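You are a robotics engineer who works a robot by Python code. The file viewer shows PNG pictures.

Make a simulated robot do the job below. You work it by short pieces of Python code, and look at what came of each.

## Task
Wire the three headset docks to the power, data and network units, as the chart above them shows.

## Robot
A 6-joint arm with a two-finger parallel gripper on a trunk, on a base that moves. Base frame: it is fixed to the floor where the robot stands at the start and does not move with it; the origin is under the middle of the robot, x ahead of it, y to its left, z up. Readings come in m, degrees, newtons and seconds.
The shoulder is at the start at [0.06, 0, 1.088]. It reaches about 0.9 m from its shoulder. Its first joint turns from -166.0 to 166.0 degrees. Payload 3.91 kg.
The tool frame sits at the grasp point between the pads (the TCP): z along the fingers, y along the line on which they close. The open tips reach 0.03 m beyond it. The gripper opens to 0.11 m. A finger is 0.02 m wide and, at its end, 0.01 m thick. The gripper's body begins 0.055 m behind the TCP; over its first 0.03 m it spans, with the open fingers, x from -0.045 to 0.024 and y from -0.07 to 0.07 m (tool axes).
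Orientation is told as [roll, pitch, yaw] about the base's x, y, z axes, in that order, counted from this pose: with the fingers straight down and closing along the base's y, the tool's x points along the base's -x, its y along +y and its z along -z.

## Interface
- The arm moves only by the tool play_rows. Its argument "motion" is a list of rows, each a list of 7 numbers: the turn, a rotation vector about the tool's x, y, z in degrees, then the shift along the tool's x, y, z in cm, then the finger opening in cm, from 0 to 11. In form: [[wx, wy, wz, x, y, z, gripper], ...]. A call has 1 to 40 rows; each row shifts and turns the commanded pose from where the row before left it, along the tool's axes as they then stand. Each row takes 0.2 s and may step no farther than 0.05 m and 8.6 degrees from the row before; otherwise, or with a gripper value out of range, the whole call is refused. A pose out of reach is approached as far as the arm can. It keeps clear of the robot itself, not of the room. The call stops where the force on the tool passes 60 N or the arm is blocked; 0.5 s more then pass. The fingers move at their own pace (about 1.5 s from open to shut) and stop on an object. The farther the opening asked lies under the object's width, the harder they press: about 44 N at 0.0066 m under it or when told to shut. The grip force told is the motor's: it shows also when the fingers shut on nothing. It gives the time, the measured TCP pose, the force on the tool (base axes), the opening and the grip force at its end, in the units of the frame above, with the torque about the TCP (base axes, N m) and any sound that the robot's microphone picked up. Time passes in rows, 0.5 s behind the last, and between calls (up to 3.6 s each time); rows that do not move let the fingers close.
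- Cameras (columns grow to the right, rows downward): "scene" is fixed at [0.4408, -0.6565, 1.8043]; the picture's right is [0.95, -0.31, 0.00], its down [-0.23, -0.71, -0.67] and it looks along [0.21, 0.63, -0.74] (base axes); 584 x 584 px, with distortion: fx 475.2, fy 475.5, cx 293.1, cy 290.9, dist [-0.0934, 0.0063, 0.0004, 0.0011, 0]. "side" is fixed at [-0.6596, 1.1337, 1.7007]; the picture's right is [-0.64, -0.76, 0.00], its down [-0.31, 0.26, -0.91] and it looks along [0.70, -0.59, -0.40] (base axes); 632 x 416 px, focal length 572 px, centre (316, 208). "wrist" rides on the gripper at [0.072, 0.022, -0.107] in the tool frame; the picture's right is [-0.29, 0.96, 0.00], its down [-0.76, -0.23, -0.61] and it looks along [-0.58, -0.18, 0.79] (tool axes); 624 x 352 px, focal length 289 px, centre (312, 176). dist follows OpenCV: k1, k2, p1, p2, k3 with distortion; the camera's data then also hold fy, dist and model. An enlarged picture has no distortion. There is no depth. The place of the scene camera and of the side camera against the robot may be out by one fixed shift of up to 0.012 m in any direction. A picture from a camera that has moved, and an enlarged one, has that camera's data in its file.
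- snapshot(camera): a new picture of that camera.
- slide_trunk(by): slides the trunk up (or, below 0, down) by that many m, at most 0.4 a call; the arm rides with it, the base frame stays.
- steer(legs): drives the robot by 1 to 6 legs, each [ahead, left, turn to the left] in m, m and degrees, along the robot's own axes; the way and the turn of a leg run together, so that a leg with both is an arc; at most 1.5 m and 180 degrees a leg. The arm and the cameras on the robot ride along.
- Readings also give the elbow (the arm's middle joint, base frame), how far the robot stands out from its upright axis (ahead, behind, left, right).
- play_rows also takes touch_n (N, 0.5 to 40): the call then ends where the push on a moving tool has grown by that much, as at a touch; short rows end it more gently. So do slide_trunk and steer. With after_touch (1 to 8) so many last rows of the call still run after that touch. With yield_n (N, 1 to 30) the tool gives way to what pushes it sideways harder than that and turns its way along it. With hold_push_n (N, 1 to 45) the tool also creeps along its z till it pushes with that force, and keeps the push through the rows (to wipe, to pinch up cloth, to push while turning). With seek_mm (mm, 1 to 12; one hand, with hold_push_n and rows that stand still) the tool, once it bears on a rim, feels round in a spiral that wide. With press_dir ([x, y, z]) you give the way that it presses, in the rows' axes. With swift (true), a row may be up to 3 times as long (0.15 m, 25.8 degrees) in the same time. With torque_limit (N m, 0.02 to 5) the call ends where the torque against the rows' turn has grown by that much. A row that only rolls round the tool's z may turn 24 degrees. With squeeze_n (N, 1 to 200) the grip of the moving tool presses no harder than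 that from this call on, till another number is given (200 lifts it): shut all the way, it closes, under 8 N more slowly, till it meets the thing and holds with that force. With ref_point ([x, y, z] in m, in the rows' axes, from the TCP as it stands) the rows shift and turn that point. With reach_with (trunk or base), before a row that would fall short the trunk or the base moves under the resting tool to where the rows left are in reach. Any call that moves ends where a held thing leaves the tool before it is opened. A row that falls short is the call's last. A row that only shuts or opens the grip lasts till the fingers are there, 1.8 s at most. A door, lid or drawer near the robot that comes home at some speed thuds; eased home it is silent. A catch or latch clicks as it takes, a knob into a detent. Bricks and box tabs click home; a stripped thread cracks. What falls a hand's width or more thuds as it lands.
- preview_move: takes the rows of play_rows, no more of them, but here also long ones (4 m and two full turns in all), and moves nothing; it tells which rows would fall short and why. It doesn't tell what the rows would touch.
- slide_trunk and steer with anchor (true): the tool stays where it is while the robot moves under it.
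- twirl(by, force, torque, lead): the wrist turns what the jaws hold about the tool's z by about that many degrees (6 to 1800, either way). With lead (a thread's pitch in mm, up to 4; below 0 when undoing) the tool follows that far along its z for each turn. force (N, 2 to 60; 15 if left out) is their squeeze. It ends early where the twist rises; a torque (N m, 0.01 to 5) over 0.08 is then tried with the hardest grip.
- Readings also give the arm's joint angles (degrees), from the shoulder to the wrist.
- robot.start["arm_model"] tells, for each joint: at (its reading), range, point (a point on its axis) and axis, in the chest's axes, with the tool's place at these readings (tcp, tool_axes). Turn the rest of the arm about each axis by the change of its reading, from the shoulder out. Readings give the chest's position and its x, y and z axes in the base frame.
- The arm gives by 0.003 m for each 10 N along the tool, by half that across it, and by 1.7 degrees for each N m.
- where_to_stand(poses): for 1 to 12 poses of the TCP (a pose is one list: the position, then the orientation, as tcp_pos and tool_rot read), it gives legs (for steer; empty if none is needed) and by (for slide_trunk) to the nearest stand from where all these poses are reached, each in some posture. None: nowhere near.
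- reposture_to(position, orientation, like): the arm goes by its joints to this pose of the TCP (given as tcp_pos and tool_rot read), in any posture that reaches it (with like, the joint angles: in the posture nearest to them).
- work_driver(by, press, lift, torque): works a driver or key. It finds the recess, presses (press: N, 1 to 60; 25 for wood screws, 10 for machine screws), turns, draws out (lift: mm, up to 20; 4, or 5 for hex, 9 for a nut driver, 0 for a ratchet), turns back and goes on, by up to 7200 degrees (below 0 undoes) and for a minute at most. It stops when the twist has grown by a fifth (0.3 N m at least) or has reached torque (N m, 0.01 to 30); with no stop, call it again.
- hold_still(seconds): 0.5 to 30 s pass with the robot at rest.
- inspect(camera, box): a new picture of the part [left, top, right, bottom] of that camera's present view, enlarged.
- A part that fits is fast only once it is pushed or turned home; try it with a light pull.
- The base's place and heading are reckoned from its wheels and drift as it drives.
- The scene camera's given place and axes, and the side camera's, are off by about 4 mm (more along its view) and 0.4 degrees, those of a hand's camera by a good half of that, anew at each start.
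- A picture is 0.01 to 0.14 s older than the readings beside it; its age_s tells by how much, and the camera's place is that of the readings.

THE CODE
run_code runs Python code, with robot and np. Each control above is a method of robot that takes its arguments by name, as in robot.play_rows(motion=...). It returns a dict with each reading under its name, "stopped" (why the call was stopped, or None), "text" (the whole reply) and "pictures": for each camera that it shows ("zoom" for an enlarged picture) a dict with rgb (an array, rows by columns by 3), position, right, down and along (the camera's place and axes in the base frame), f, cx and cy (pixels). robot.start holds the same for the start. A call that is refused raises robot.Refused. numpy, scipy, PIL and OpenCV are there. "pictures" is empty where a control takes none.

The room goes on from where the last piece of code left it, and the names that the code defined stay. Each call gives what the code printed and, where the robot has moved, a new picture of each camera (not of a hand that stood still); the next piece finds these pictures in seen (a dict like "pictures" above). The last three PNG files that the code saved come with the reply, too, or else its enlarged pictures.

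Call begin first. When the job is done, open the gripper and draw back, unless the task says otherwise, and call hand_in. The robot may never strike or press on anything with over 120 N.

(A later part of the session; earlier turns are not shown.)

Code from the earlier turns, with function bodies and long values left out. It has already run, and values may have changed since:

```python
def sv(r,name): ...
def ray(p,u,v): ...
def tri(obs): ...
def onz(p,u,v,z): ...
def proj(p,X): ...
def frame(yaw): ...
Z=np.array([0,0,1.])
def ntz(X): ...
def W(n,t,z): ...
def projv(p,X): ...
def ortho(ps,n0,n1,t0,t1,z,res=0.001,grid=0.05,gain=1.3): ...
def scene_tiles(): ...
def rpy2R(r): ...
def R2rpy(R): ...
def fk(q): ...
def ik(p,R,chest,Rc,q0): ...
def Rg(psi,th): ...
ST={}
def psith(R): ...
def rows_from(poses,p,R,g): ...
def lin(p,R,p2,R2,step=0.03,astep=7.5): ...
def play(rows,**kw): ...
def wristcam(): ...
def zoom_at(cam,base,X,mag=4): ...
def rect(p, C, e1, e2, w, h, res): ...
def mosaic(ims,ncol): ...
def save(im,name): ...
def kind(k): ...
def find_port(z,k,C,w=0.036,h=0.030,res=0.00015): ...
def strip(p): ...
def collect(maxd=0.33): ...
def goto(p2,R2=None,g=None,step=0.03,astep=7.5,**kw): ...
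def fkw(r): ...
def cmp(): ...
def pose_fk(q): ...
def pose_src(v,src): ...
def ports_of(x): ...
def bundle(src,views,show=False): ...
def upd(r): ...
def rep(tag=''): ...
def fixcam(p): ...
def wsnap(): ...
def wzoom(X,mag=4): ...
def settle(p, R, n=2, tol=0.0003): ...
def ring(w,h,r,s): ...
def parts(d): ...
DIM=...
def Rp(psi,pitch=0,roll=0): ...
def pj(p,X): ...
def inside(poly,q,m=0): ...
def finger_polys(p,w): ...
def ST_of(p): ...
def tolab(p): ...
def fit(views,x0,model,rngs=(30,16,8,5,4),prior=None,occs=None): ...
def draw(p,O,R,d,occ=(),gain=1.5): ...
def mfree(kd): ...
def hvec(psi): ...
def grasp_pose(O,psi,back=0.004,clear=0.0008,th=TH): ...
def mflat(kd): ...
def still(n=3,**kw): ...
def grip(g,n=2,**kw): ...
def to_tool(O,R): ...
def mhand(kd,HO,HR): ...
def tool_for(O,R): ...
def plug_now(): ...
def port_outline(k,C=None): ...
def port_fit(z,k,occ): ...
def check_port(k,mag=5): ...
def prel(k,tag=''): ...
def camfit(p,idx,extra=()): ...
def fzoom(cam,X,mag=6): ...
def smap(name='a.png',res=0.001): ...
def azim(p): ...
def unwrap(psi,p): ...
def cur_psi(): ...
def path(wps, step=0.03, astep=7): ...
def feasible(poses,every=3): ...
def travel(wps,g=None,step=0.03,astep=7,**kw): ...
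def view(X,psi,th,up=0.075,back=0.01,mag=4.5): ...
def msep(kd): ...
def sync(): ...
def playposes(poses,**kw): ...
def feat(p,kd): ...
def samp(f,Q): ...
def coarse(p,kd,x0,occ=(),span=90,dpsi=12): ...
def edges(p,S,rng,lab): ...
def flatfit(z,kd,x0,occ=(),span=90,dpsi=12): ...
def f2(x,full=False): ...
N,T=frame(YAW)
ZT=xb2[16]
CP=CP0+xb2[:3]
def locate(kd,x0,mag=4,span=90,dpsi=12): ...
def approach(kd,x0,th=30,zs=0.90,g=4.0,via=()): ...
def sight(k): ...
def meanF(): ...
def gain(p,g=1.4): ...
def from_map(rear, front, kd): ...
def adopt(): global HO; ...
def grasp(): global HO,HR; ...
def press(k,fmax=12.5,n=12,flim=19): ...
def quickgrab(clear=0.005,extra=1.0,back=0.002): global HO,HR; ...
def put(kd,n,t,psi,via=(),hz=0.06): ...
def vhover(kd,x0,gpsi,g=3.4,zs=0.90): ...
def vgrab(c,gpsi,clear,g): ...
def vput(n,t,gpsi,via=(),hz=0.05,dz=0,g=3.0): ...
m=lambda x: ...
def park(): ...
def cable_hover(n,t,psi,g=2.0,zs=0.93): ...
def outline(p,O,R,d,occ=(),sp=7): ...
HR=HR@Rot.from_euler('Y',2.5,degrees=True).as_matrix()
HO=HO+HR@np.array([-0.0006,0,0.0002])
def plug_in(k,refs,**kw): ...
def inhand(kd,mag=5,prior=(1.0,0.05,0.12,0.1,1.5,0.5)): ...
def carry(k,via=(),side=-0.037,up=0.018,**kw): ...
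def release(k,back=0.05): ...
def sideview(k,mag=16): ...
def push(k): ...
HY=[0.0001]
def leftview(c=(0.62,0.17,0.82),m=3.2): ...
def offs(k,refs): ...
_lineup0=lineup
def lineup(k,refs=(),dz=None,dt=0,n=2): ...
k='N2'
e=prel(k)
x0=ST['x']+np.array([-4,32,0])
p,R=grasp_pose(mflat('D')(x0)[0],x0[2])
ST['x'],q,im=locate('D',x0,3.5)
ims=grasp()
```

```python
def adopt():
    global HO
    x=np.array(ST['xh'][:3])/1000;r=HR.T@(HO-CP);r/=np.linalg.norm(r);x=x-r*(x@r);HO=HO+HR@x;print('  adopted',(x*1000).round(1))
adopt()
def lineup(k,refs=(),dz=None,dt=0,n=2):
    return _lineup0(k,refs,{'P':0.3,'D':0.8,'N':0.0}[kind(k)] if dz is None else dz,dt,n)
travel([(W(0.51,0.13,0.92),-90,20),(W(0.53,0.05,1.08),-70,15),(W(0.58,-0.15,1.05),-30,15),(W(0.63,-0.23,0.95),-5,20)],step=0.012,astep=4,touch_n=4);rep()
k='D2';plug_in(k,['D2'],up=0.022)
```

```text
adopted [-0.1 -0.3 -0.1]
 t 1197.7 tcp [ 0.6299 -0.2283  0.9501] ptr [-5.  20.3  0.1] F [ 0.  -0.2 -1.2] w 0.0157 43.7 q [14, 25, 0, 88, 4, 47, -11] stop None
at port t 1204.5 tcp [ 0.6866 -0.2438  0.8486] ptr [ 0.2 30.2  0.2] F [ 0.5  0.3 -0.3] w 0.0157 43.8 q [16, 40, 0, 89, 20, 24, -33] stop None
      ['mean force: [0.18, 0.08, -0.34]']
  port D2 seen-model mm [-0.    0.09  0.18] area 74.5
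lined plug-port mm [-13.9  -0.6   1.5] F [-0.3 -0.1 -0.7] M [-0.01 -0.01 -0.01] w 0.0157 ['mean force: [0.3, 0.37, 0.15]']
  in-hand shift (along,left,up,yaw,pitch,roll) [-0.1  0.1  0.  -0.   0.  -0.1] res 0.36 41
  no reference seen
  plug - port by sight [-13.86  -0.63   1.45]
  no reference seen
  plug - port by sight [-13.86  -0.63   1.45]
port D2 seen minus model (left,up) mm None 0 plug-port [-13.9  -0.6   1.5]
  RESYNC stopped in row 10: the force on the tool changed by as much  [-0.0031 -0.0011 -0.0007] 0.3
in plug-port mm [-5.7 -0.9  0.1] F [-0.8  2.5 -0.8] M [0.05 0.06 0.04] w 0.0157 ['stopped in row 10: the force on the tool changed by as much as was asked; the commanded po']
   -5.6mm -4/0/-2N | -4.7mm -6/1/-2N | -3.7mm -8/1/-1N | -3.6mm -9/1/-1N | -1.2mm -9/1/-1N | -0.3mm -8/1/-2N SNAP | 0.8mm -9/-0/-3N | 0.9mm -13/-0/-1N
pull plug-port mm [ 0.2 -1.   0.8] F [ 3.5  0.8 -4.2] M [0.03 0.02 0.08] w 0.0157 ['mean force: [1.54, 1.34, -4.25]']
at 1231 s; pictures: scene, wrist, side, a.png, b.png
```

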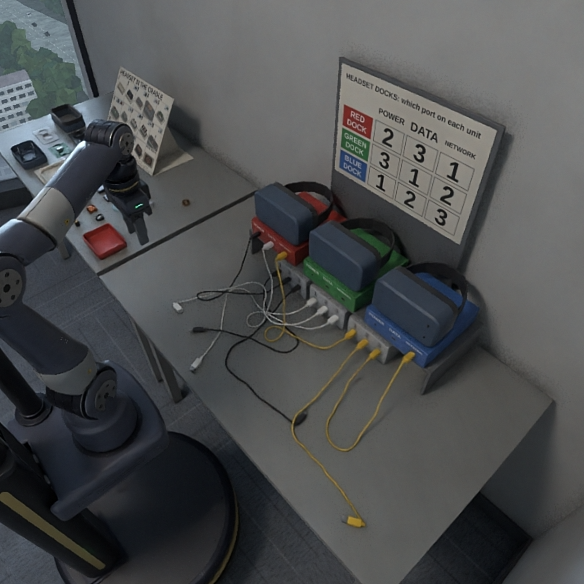

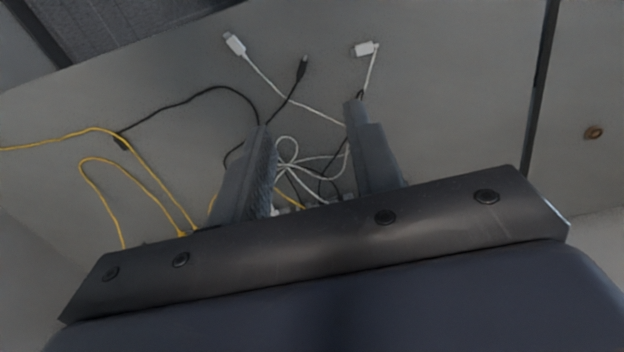

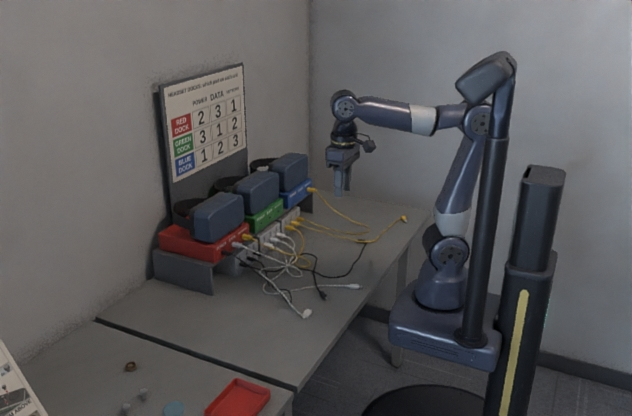

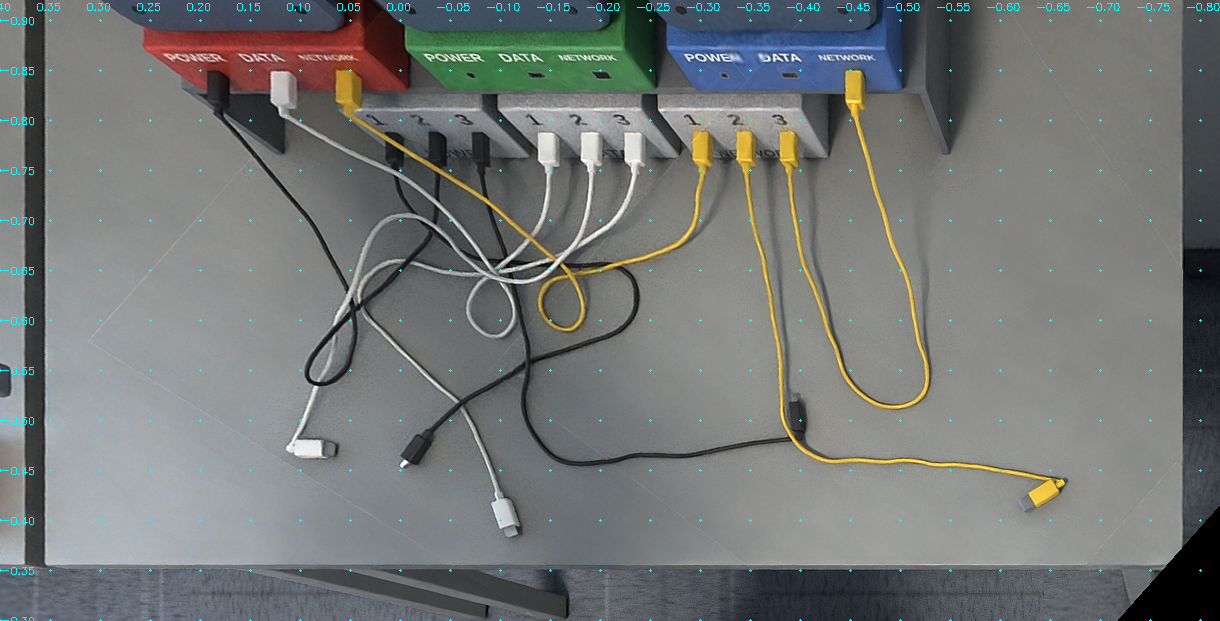

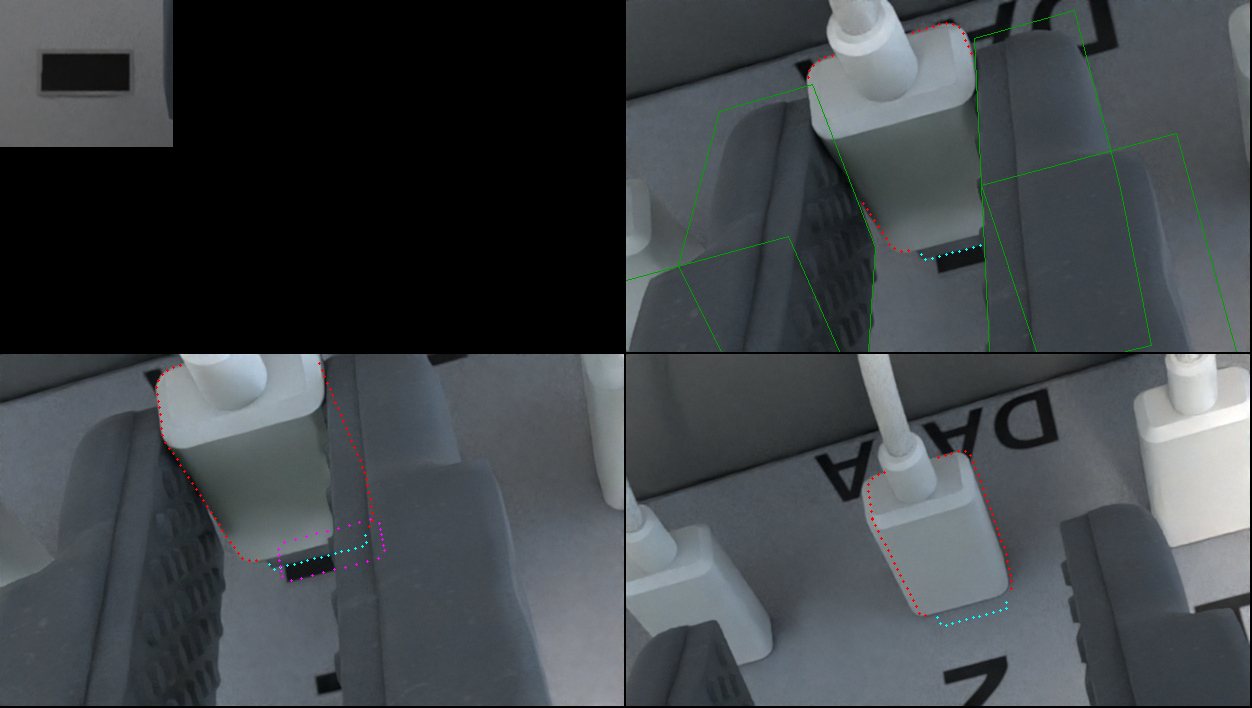

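```python
save(mosaic([gain(fzoom('scene',W(0.62,0.01,0.79),5.5),1.5),gain(fzoom('scene',W(0.64,-0.15,0.79),5.5),1.5)],2),'a.png')
save(mosaic([gain(fzoom('side',W(0.61,0.0,0.79),6),1.5),gain(fzoom('side',W(0.63,-0.13,0.79),7),1.5)],2),'b.png')
```

```text
at 1231 s; pictures: a.png, b.png
```

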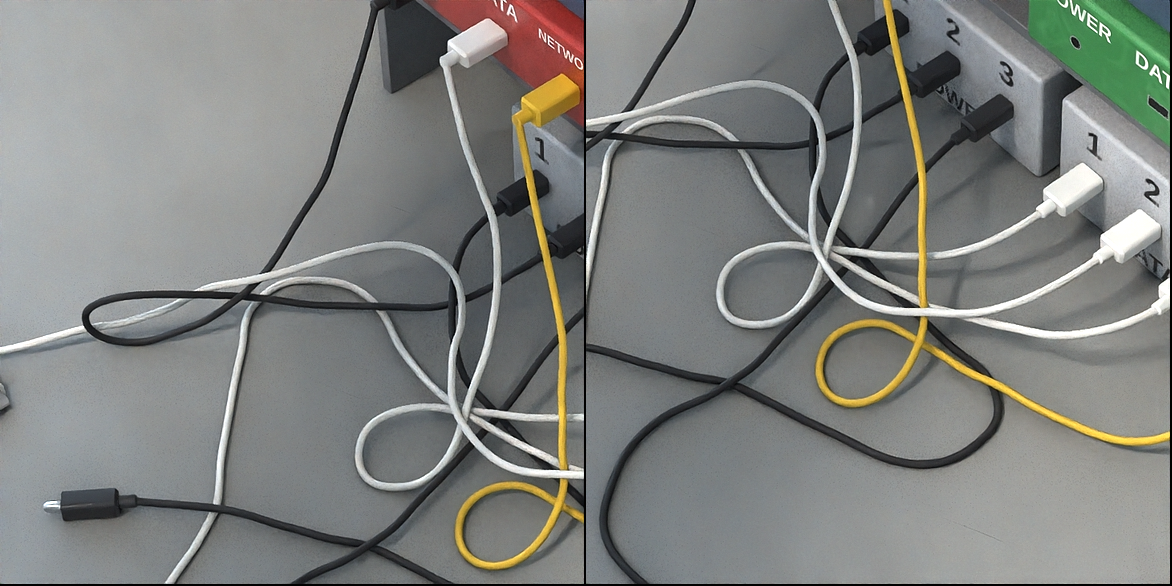

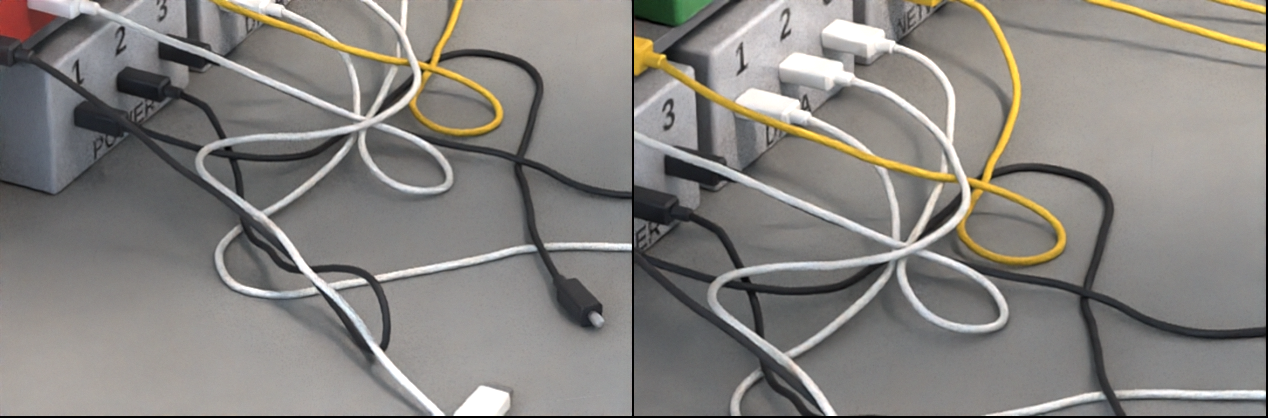

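```python
x0=from_map((300,448),(327,449),'D');print(x0)
im=approach('D',x0,zs=0.95,g=3.2);ims=grasp();save(mosaic([im]+ims,2),'a.png')
```

```text
[470.9929  72.8094 -92.1211]
hover t 1237.4 tcp [0.4716 0.0999 0.8297] ptr [-92.2  29.5  -0.2] F [-0.6 -0.4 -1.1] w 0.0317 0.0 q [-44, 42, 0, 88, -21, 73, 146] stop None
      ['mean force: [0.13, 0.09, -0.35]']
  plug [470.7  76.4 -89.8] res 0.47 63
  plug [470.9  76.9 -89.7] res 0.48 72
  RESYNC stopped in row 6: the force on the tool changed by as much a [-0.0001 -0.0001  0.0023] 0.2
 t 1241.6 tcp [0.4707 0.1054 0.795 ] ptr [-89.7  30.2   0.1] F [-0.1  0.7  1. ] w 0.0305 0.3 q [-45, 47, 0, 88, -22, 69, 148] stop stopped in row 6: the force on the tool changed by as much as was asked; the commanded pose now lies on the row's line, as far along as the tool got
      ["stopped in row 6: the force on the tool changed by as much as was asked; the commanded pose now lies on the row's line, as far along as the tool got"]
Traceback (most recent call last):
  File "code92", line 3, in <module>
    im=approach('D',x0,zs=0.95,g=3.2);ims=grasp();save(mosaic([im]+ims,2),'a.png')
                                          ~~~~~^^
  File "code46", line 11, in grasp
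    if ST['short']: rep();save(wsnap()['rgb'],'a.png');raise RuntimeError('touched on the way down')
                                                       ^^^^^^^^^^^^^^^^^^^^^^^^^^^^^^^^^^^^^^^^^^^^^
RuntimeError: touched on the way down
at 1242 s; pictures: scene, wrist, side, a.png
```

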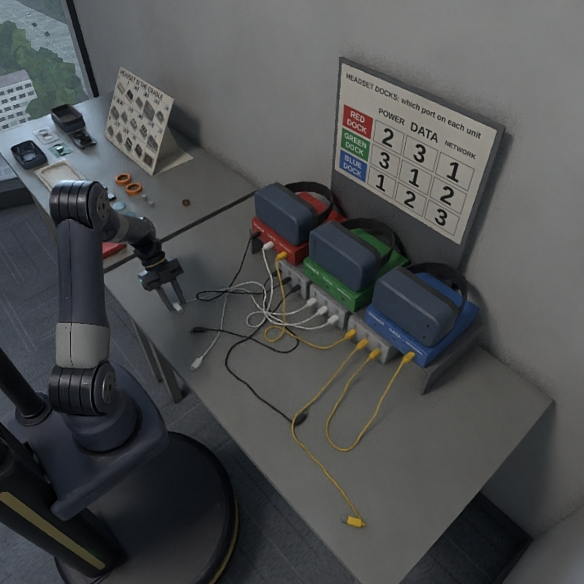

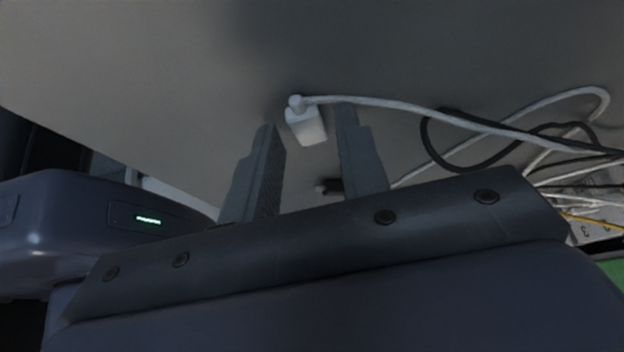

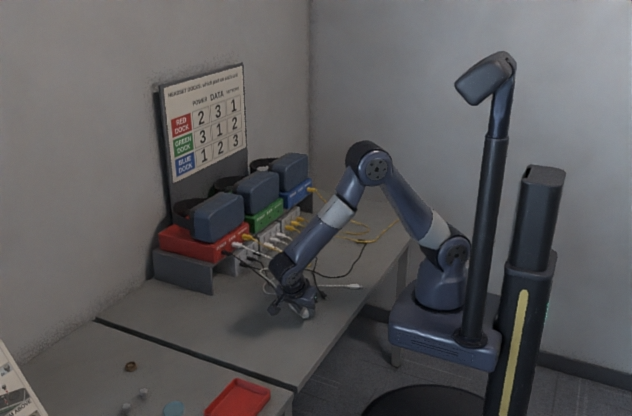

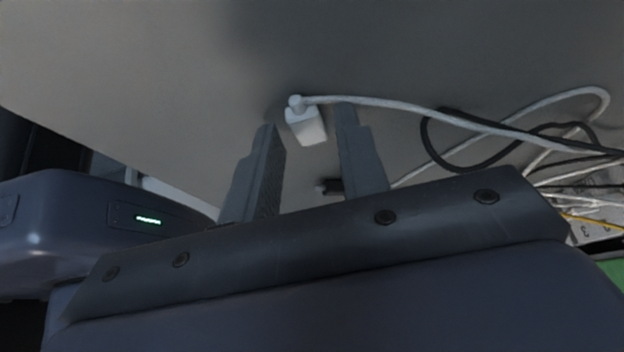

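```python
goto(ST['cp']+0.012*Z,step=0.004)
grasp_pose.__defaults__=(0.002,0.0008,30)
ST['x'],q,im=locate('D',ST['x'],4,30,6)
try:
    ims=grasp();save(mosaic([im]+ims,2),'a.png')
finally:
    grasp_pose.__defaults__=(0.0045,0.0008,30)
```

```text
plug [471.3  77.  -88.8] res 0.49 71
  plug [471.1  77.4 -88.6] res 0.51 71
  RESYNC stopped in row 6: the force on the tool changed by as much a [0.0006 0.     0.0023] 0.2
 t 1246.4 tcp [0.4711 0.103  0.7951] ptr [-88.7  30.1   0. ] F [-0.3  0.7  0.2] w 0.0301 0.4 q [-45, 46, 0, 89, -23, 69, 147] stop stopped in row 6: the force on the tool changed by as much as was asked; the commanded pose now lies on the row's line, as far along as the tool got
      ["stopped in row 6: the force on the tool changed by as much as was asked; the commanded pose now lies on the row's line, as far along as the tool got"]
Traceback (most recent call last):
  File "code93", line 6, in <module>
    ims=grasp();save(mosaic([im]+ims,2),'a.png')
  File "code46", line 11, in grasp
    if ST['short']: rep();save(wsnap()['rgb'],'a.png');raise RuntimeError('touched on the way down')
                                                       ^^^^^^^^^^^^^^^^^^^^^^^^^^^^^^^^^^^^^^^^^^^^^
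RuntimeError: touched on the way down
at 1246 s; pictures: scene, wrist, side, a.png
```

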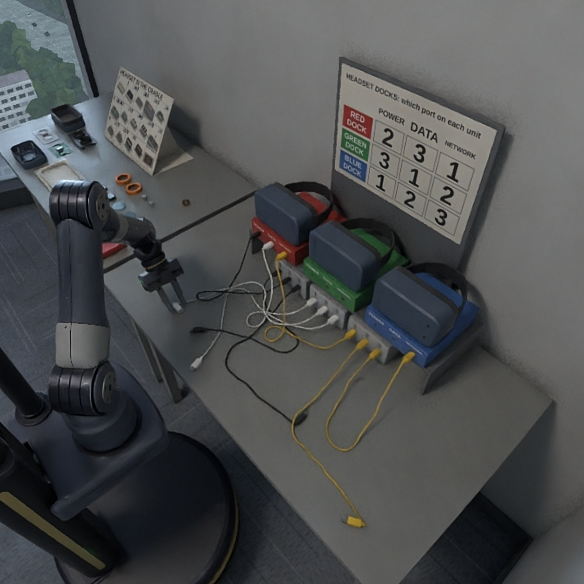

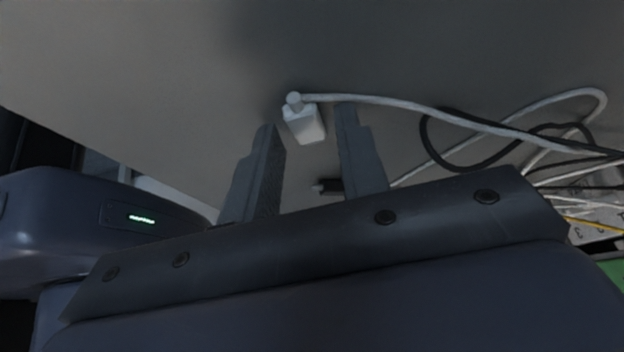

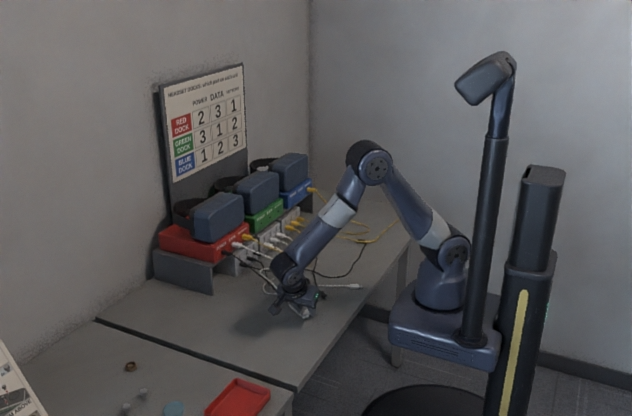

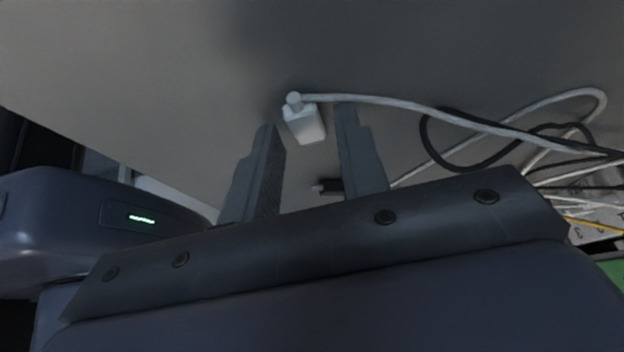

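```python
c=mflat('D')(ST['x'])[0]
save(mosaic([gain(wzoom(c+0.015*T,3.5)),gain(fzoom('side',c+0.01*T,14)),gain(fzoom('scene',c+0.01*T,14))],2),'a.png')
```

```text
at 1246 s; pictures: a.png
```

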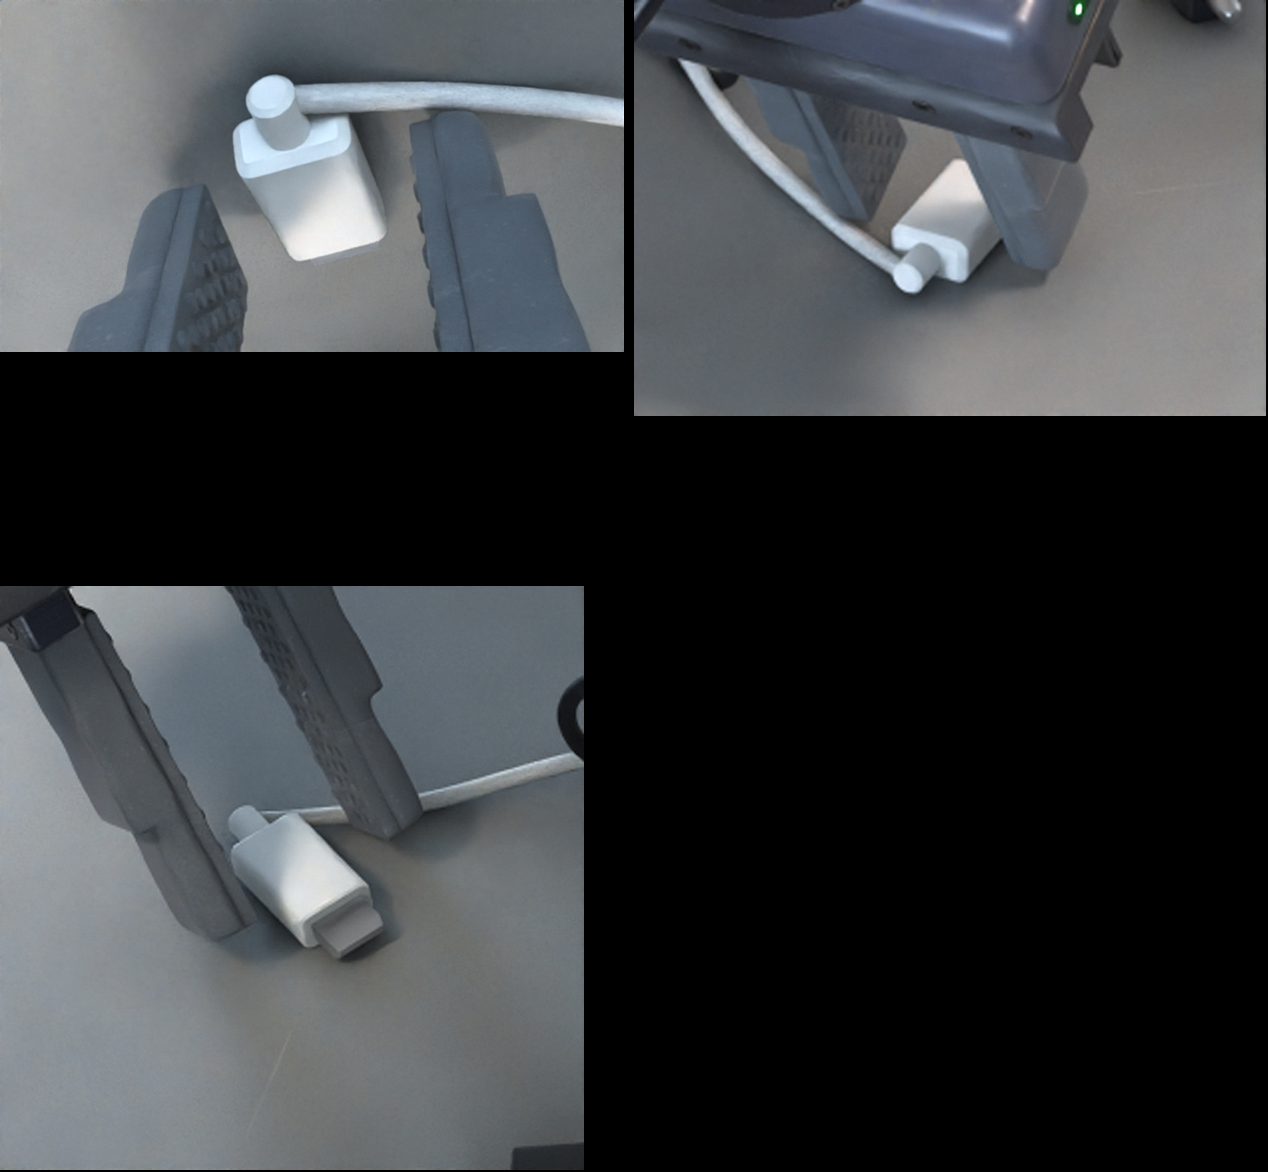

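```python
goto(ST['cp']+0.001*Z);grip(0,1);still(2);rep();assert ST['w']>0.014
O=mflat('D')(ST['x'])[0];HO=ST['R'].T@(O-ST['p']);HO[1]=HY[0];HR=Rg(0,30).T@Rp(0)
goto(ST['cp']+0.02*Z,step=0.007)
put('D',0.412,0.025,-112,hz=0.02)
x0=np.array([412,25,-112.]);p,R=grasp_pose(mflat('D')(x0)[0],x0[2]);goto(p+0.035*Z,R,g=3.2);still();sync()
ST['x'],q,im=locate('D',x0,3.5);save(im,'c.png')
```

```text
t 1247.9 tcp [0.4711 0.103  0.7959] ptr [-88.7  30.1   0.1] F [1.1 0.4 0.8] w 0.0155 44.3 q [-45, 46, 0, 89, -23, 69, 147] stop None
      ['mean force: [-0.57, 0.02, 0.48]']
put t 1255.5 tcp [0.4217 0.0494 0.7965] ptr [-111.8   30.1    0. ] F [0.4 0.1 0.1] w 0.0286 0.1 q [-40, 42, 0, 99, -15, 68, 161] stop None
      ['mean force: [-0.02, -0.22, 0.05]']
  plug [ 412.1   24.7 -111.3] res 0.42 69
at 1259 s; pictures: scene, wrist, side, c.png
```

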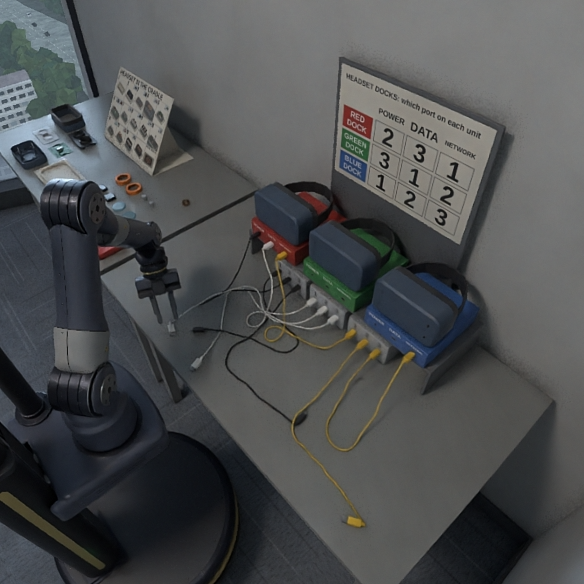

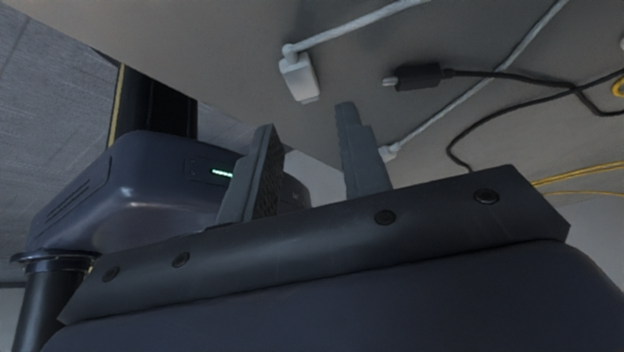

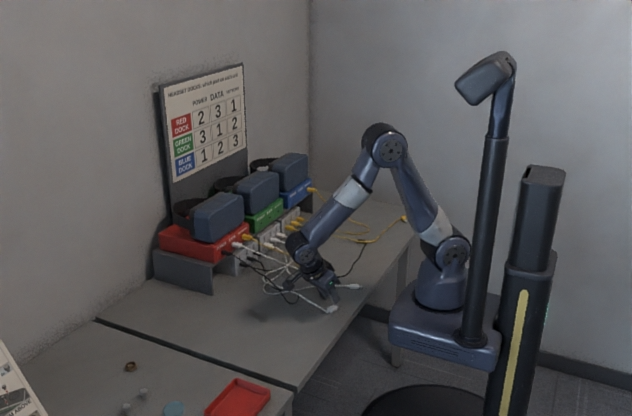

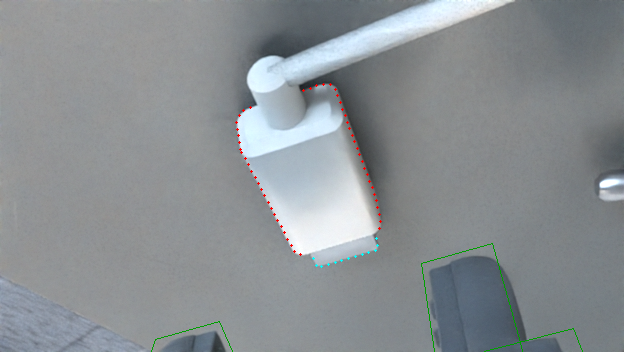

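```python
W1x=ST['x'].copy()
x0=from_map((1056,487),(1032,501),'N');print(x0)
travel([(ST['cp']+0.12*Z,cur_psi()[0],10),(W(0.48,-0.3,1.0),-70,0)])
z,c=vhover('N',x0,x0[2]-180,zs=0.93)
save(mosaic([gain(z),gain(fzoom('side',c,14))],2),'a.png')
x,e,n=flatfit(z,'N',x0,finger_polys(z,ST['w']));print(x,e,n);save(draw(z,*mflat('N')(x)),'b.png')
```

```text
[ 419.097  -632.1662  120.2564]
hover t 1268.3 tcp [ 0.4248 -0.6428  0.8319] ptr [-60.2   0.1   0. ] F [-0.4 -0.2  0.6] w 0.0337 0.1 q [62, 57, 0, 54, 0, 69, -2] stop None
      ['mean force: [-0.2, 0.21, -0.17]']
[ 421.7361 -635.414   121.984 ] 0.4241503780753193 86
at 1268 s; pictures: scene, wrist, side, a.png, b.png
```

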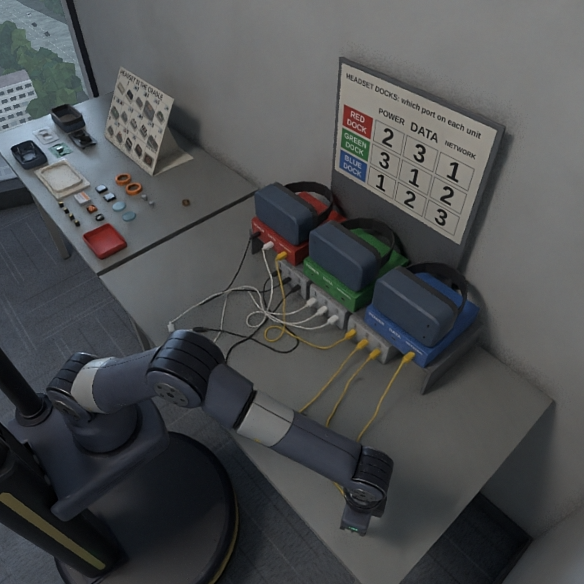

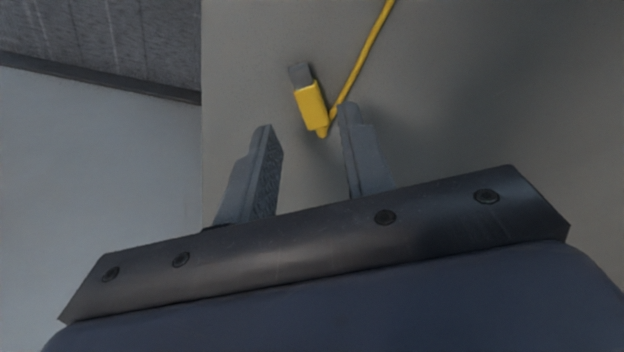

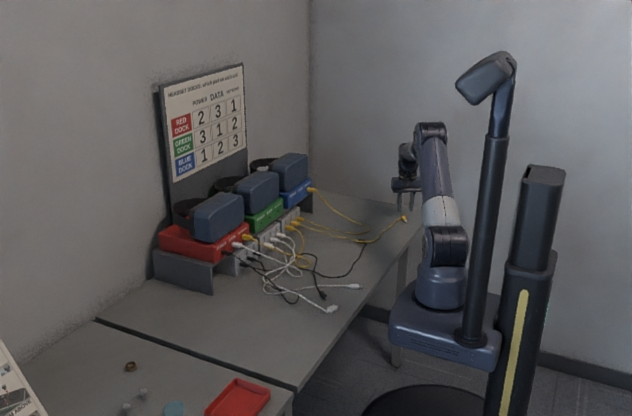

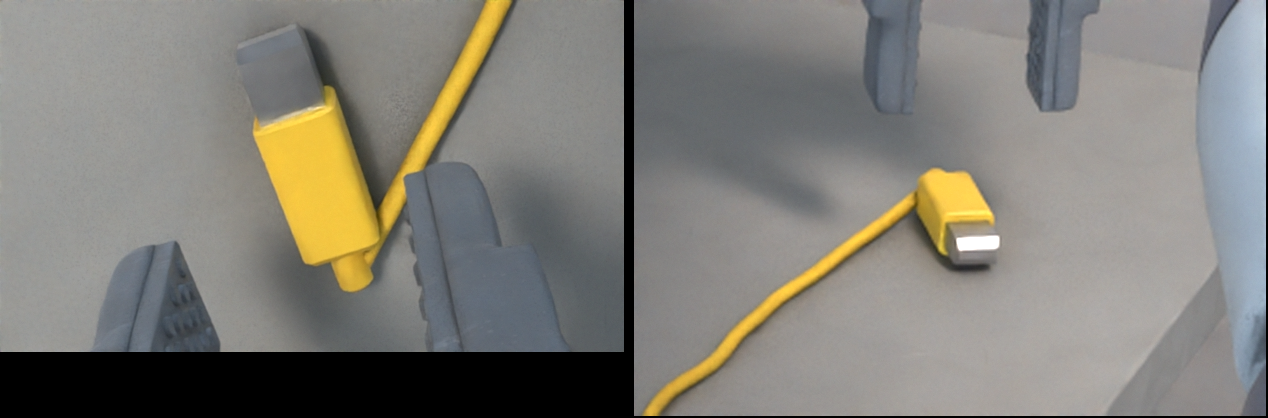

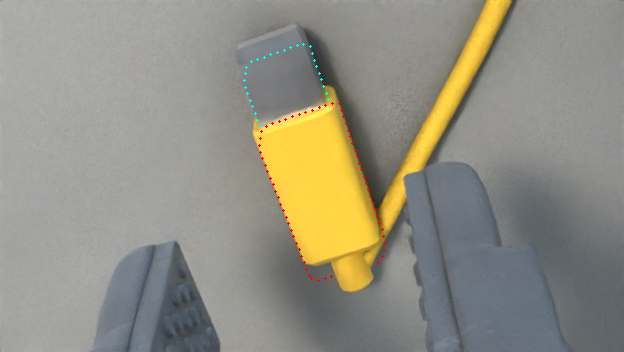

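```python
s=wsnap();save(s['rgb'],'a.png')
x0=np.array([420.5,-633.0,121.0])
x,q,im=locate('N',x0,3.5)
save(im,'b.png');print(x,q)
```

```text
plug [ 421.7 -635.4  122.1] res 0.43 81
[ 421.7048 -635.411   122.1333] (np.float64(0.4342846610530145), 81)
at 1268 s; pictures: a.png, b.png
```

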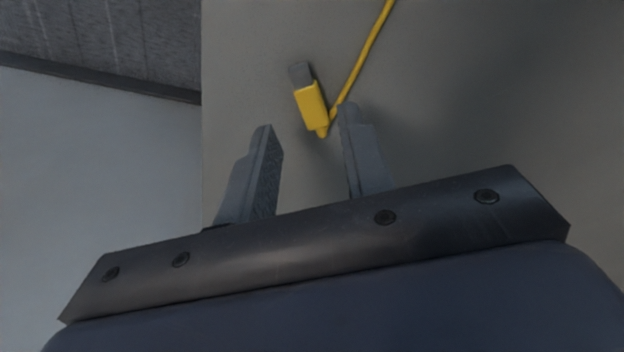

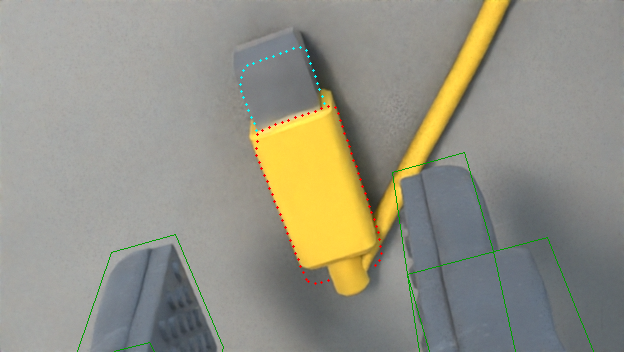

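```python
c=W(0.421,-0.634,ZT)-0.010*hvec(121.5)
vgrab(c,-58.5,0.0045,2.7)
i0=wsnap()['rgb']
goto(ST['cp']+0.04*Z,step=0.008,touch_n=4);still(2);rep('lifted')
save(mosaic([i0,wsnap()['rgb']],2),'a.png')
```

```text
down t 1272.4 tcp [ 0.4261 -0.643   0.7952] ptr [-58.4   0.1   0. ] F [0.1 0.8 0.5] w 0.0266 0.1 q [62, 60, 0, 55, 0, 65, -3] stop None
closed t 1273.5 tcp [ 0.4261 -0.6422  0.7947] ptr [-58.3  -0.    0.1] F [ 1.2 -0.3  2. ] w 0.0136 43.7 q [62, 60, 0, 55, 0, 65, -4] stop None
      ['mean force: [1.01, 0.37, 1.49]']
lifted t 1276.0 tcp [ 0.426  -0.6427  0.8351] ptr [-58.4  -0.    0. ] F [-0.5  0.1  0.5] w 0.0137 44.4 q [62, 56, 0, 54, 0, 70, -3] stop None
      ['mean force: [-0.02, -0.13, 0.0]']
at 1276 s; pictures: scene, wrist, side, a.png
```

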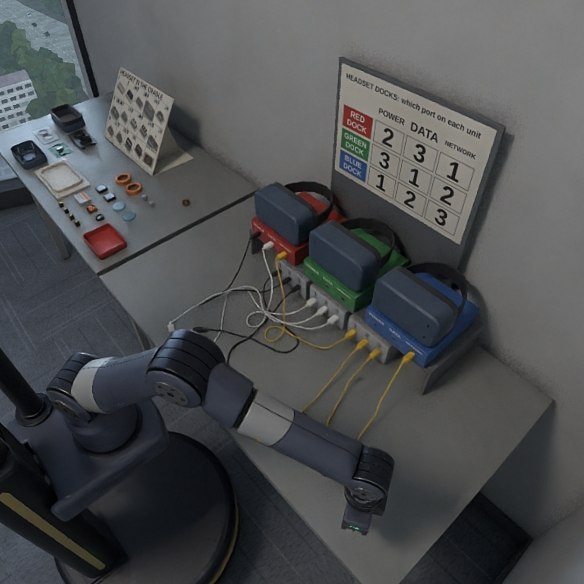

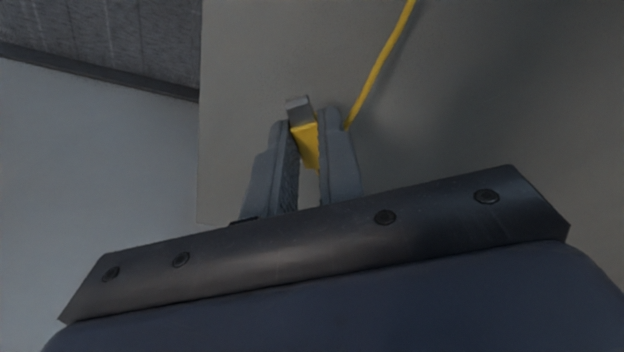

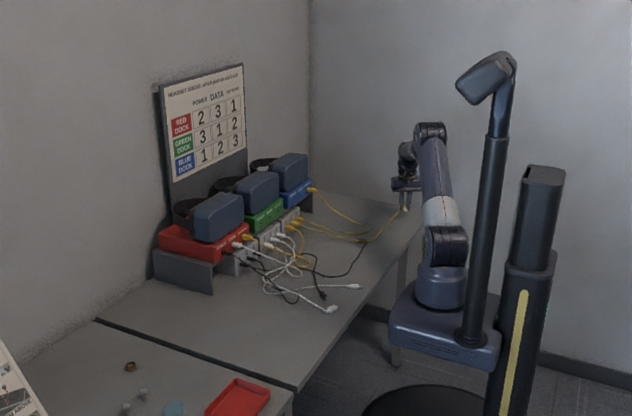

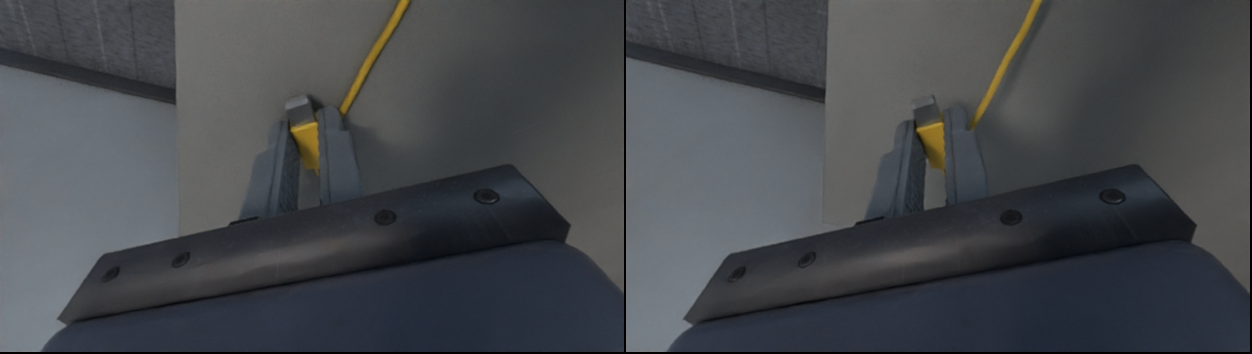

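```python
vput(0.44,-0.615,-212,via=[(W(0.43,-0.64,0.85),-100,0),(W(0.425,-0.63,0.85),-170,0)],hz=0.05)
s=wsnap();save(s['rgb'],'a.png')
```

```text
put t 1287.1 tcp [ 0.4394 -0.6147  0.7949] ptr [148.1   0.2   0.2] F [-0.2  0.8  0.5] w 0.0298 0.1 q [60, 57, 0, 60, 0, 63, 153] stop None
      ['mean force: [-0.11, -0.04, 0.03]']
at 1289 s; pictures: scene, wrist, side, a.png
```

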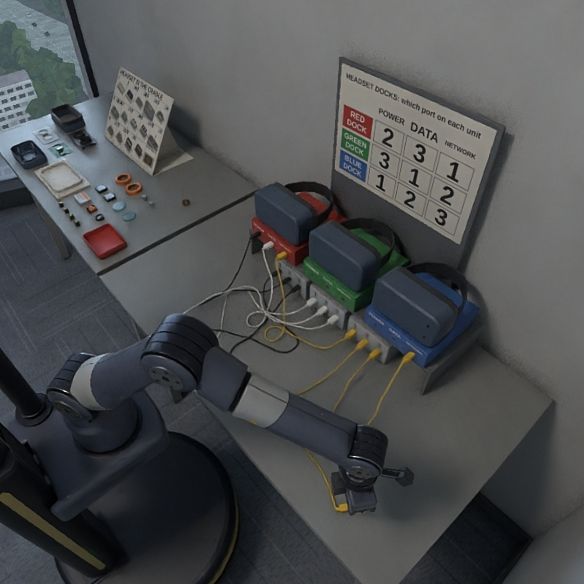

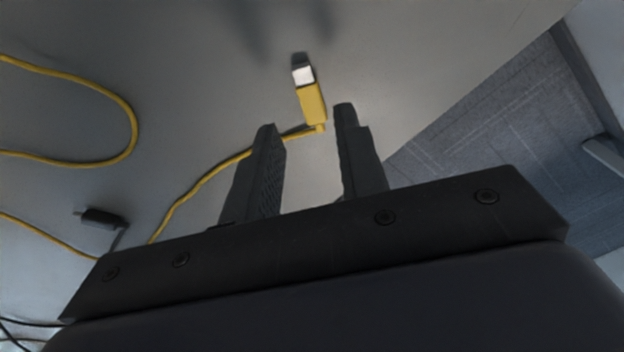

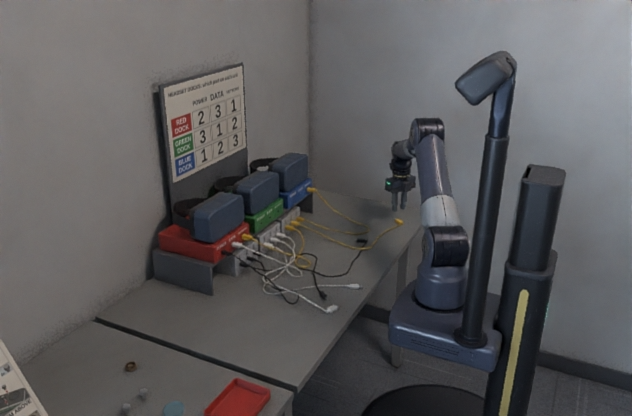

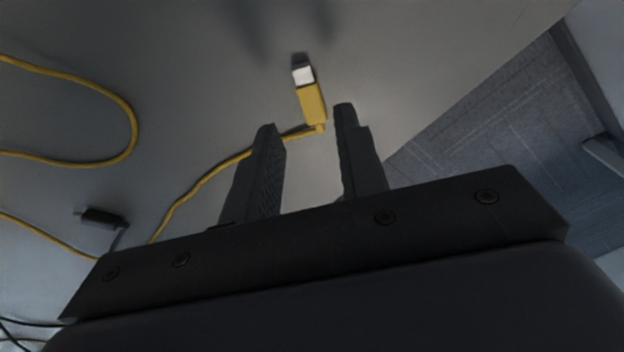

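```python
x0=np.r_[440+10*np.cos(np.radians(-32)),-615+10*np.sin(np.radians(-32)),-32]
x,q,im=locate('N',x0,3.5)
O=W(0.44,-0.615,ZT+0.005)
a=fzoom('side',O,6);b=fzoom('scene',O,6)
print(type(a))
def rgb(z): return z['rgb'] if isinstance(z,dict) else z
save(im,'a.png');save(mosaic([rgb(a)],1),'b.png');save(rgb(b),'c.png')
print(DIM)
```

```text
plug [ 446.3 -619.   -32.2] res 0.2 81
<class 'dict'>
{'N': {'L': 27.4, 'w': 14.9, 'h': 12.5, 'r': 2, 'Ln': 12.5, 'wn': 11.7, 'hn': 8.2, 'rn': 0.3}, 'D': {'L': 27.3, 'w': 16.5, 'h': 9.7, 'r': 2, 'Ln': 9, 'wn': 12, 'hn': 4.5, 'rn': 0.3}, 'P': {'L': 27.4, 'w': 11.7, 'h': 11.6, 'r': 2, 'Ln': 9.3, 'wn': 5.3, 'hn': 5.3, 'rn': 2.6}}
at 1289 s; pictures: a.png, b.png, c.png
```

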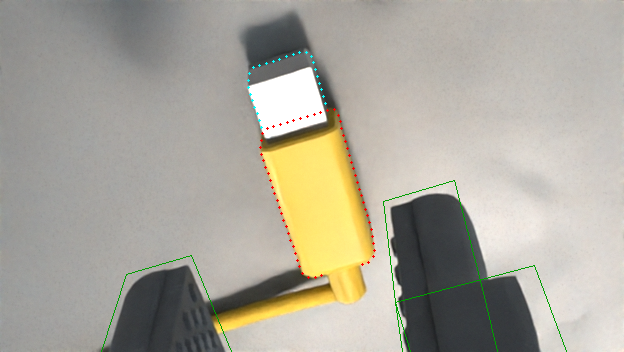

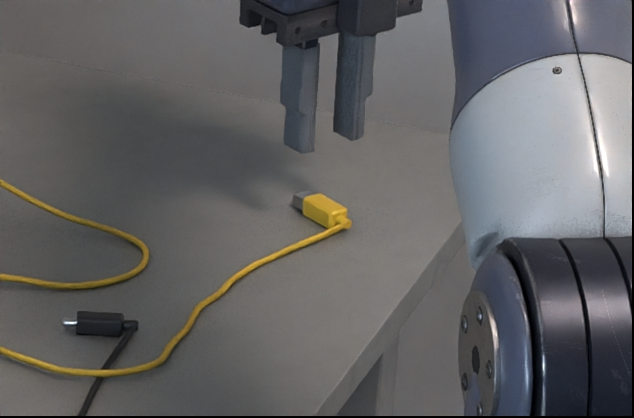

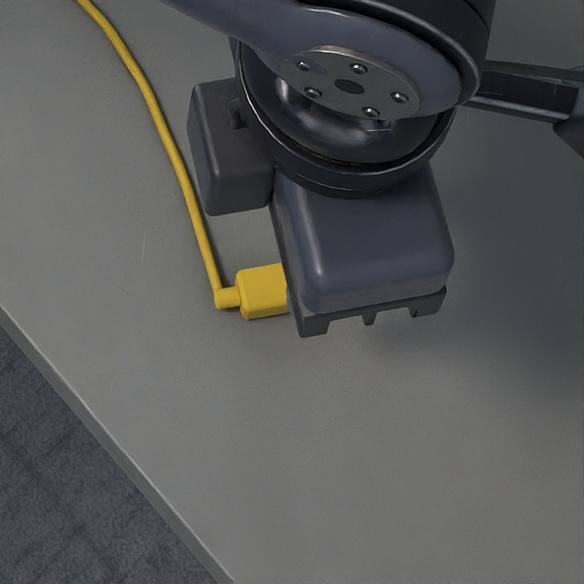

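```python
c=mflat('N')(x)[0]-0.010*hvec(x[2])
vgrab(c,-212.2,0.0045,2.7)
p=ST['cp']+0.003*Z
goto(p,step=0.002)
goto(p+0.05*hvec(-40),step=0.008,touch_n=4);still(1)
goto(ST['cp']-0.0028*Z,step=0.002,touch_n=2.5);grip(3.0,3);rep('put');goto(ST['cp']+0.045*Z,step=0.015);still();sync()
x0=np.r_[x[:2]+50*np.array([np.cos(np.radians(-40)),np.sin(np.radians(-40))]),x[2]]
x,q,im=locate('N',x0,3.5);save(im,'a.png')
```

```text
down t 1292.8 tcp [ 0.4387 -0.6143  0.795 ] ptr [147.9  -0.    0.1] F [ 0.1  0.1 -0.1] w 0.0268 0.0 q [60, 57, 0, 60, 0, 62, 153] stop None
closed t 1294.1 tcp [ 0.4375 -0.6142  0.7955] ptr [147.8   0.    0.1] F [ 0.   0.  -0.2] w 0.0137 44.3 q [60, 57, 0, 61, 0, 62, 153] stop None
      ['mean force: [-0.04, 0.04, -0.05]']
put t 1299.4 tcp [ 0.4753 -0.6462  0.7956] ptr [147.7   0.1   0. ] F [ 0.1 -0.2  0.1] w 0.0298 0.0 q [58, 64, 0, 46, 0, 70, 154] stop None
      ['mean force: [0.03, -0.19, 0.02]']
  plug [ 484.  -651.8  -32.1] res 0.07 81
at 1302 s; pictures: scene, wrist, side, a.png
```

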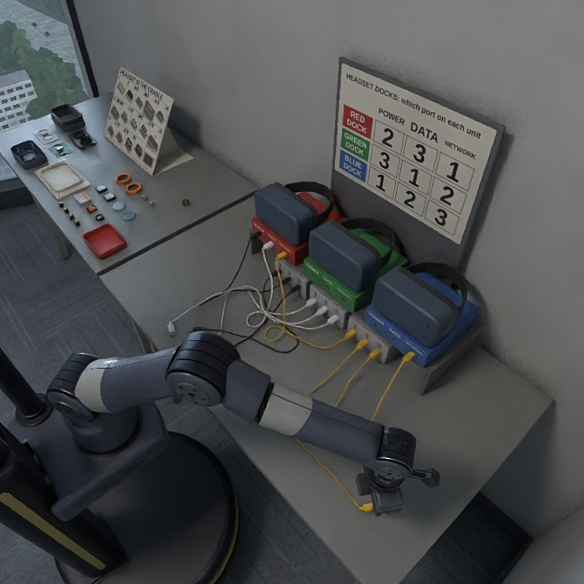

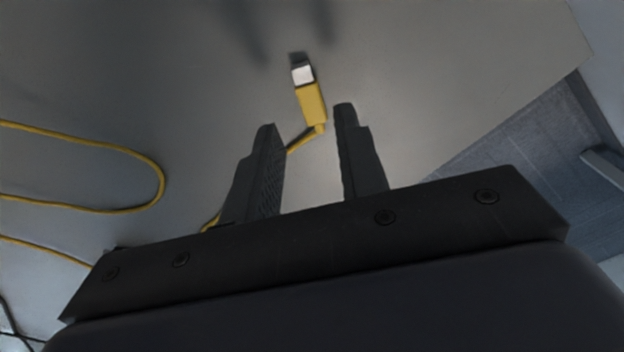

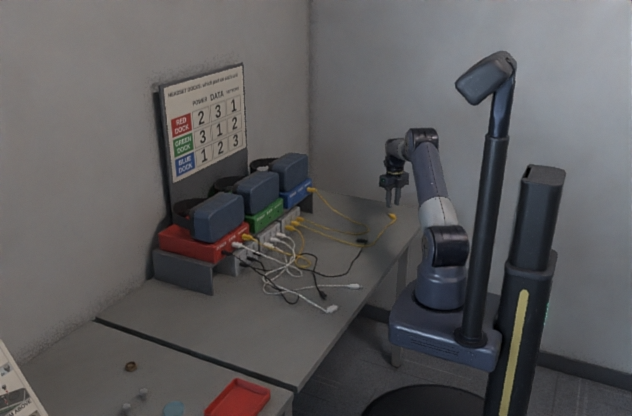

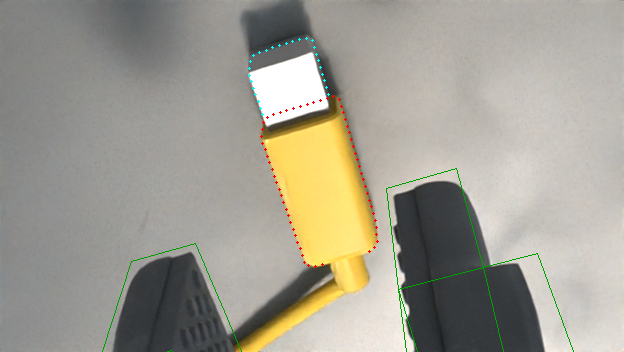

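```python
Y2x=x.copy()
im=approach('N',Y2x,th=30,zs=0.90,g=3.0);save(im,'a.png');print(cur_psi())
```

```text
hover t 1309.6 tcp [ 0.4585 -0.6379  0.8271] ptr [-32.1  30.    0.3] F [-0.  -0.1  0.6] w 0.0298 0.0 q [65, 49, 0, 76, 30, 33, -54] stop None
      ['mean force: [-0.16, 0.23, -0.28]']
  plug [ 483.8 -653.3  -31.9] res 0.54 83
(np.float64(-32.0567363316909), np.float64(29.972221049985116))
at 1310 s; pictures: scene, wrist, side, a.png
```

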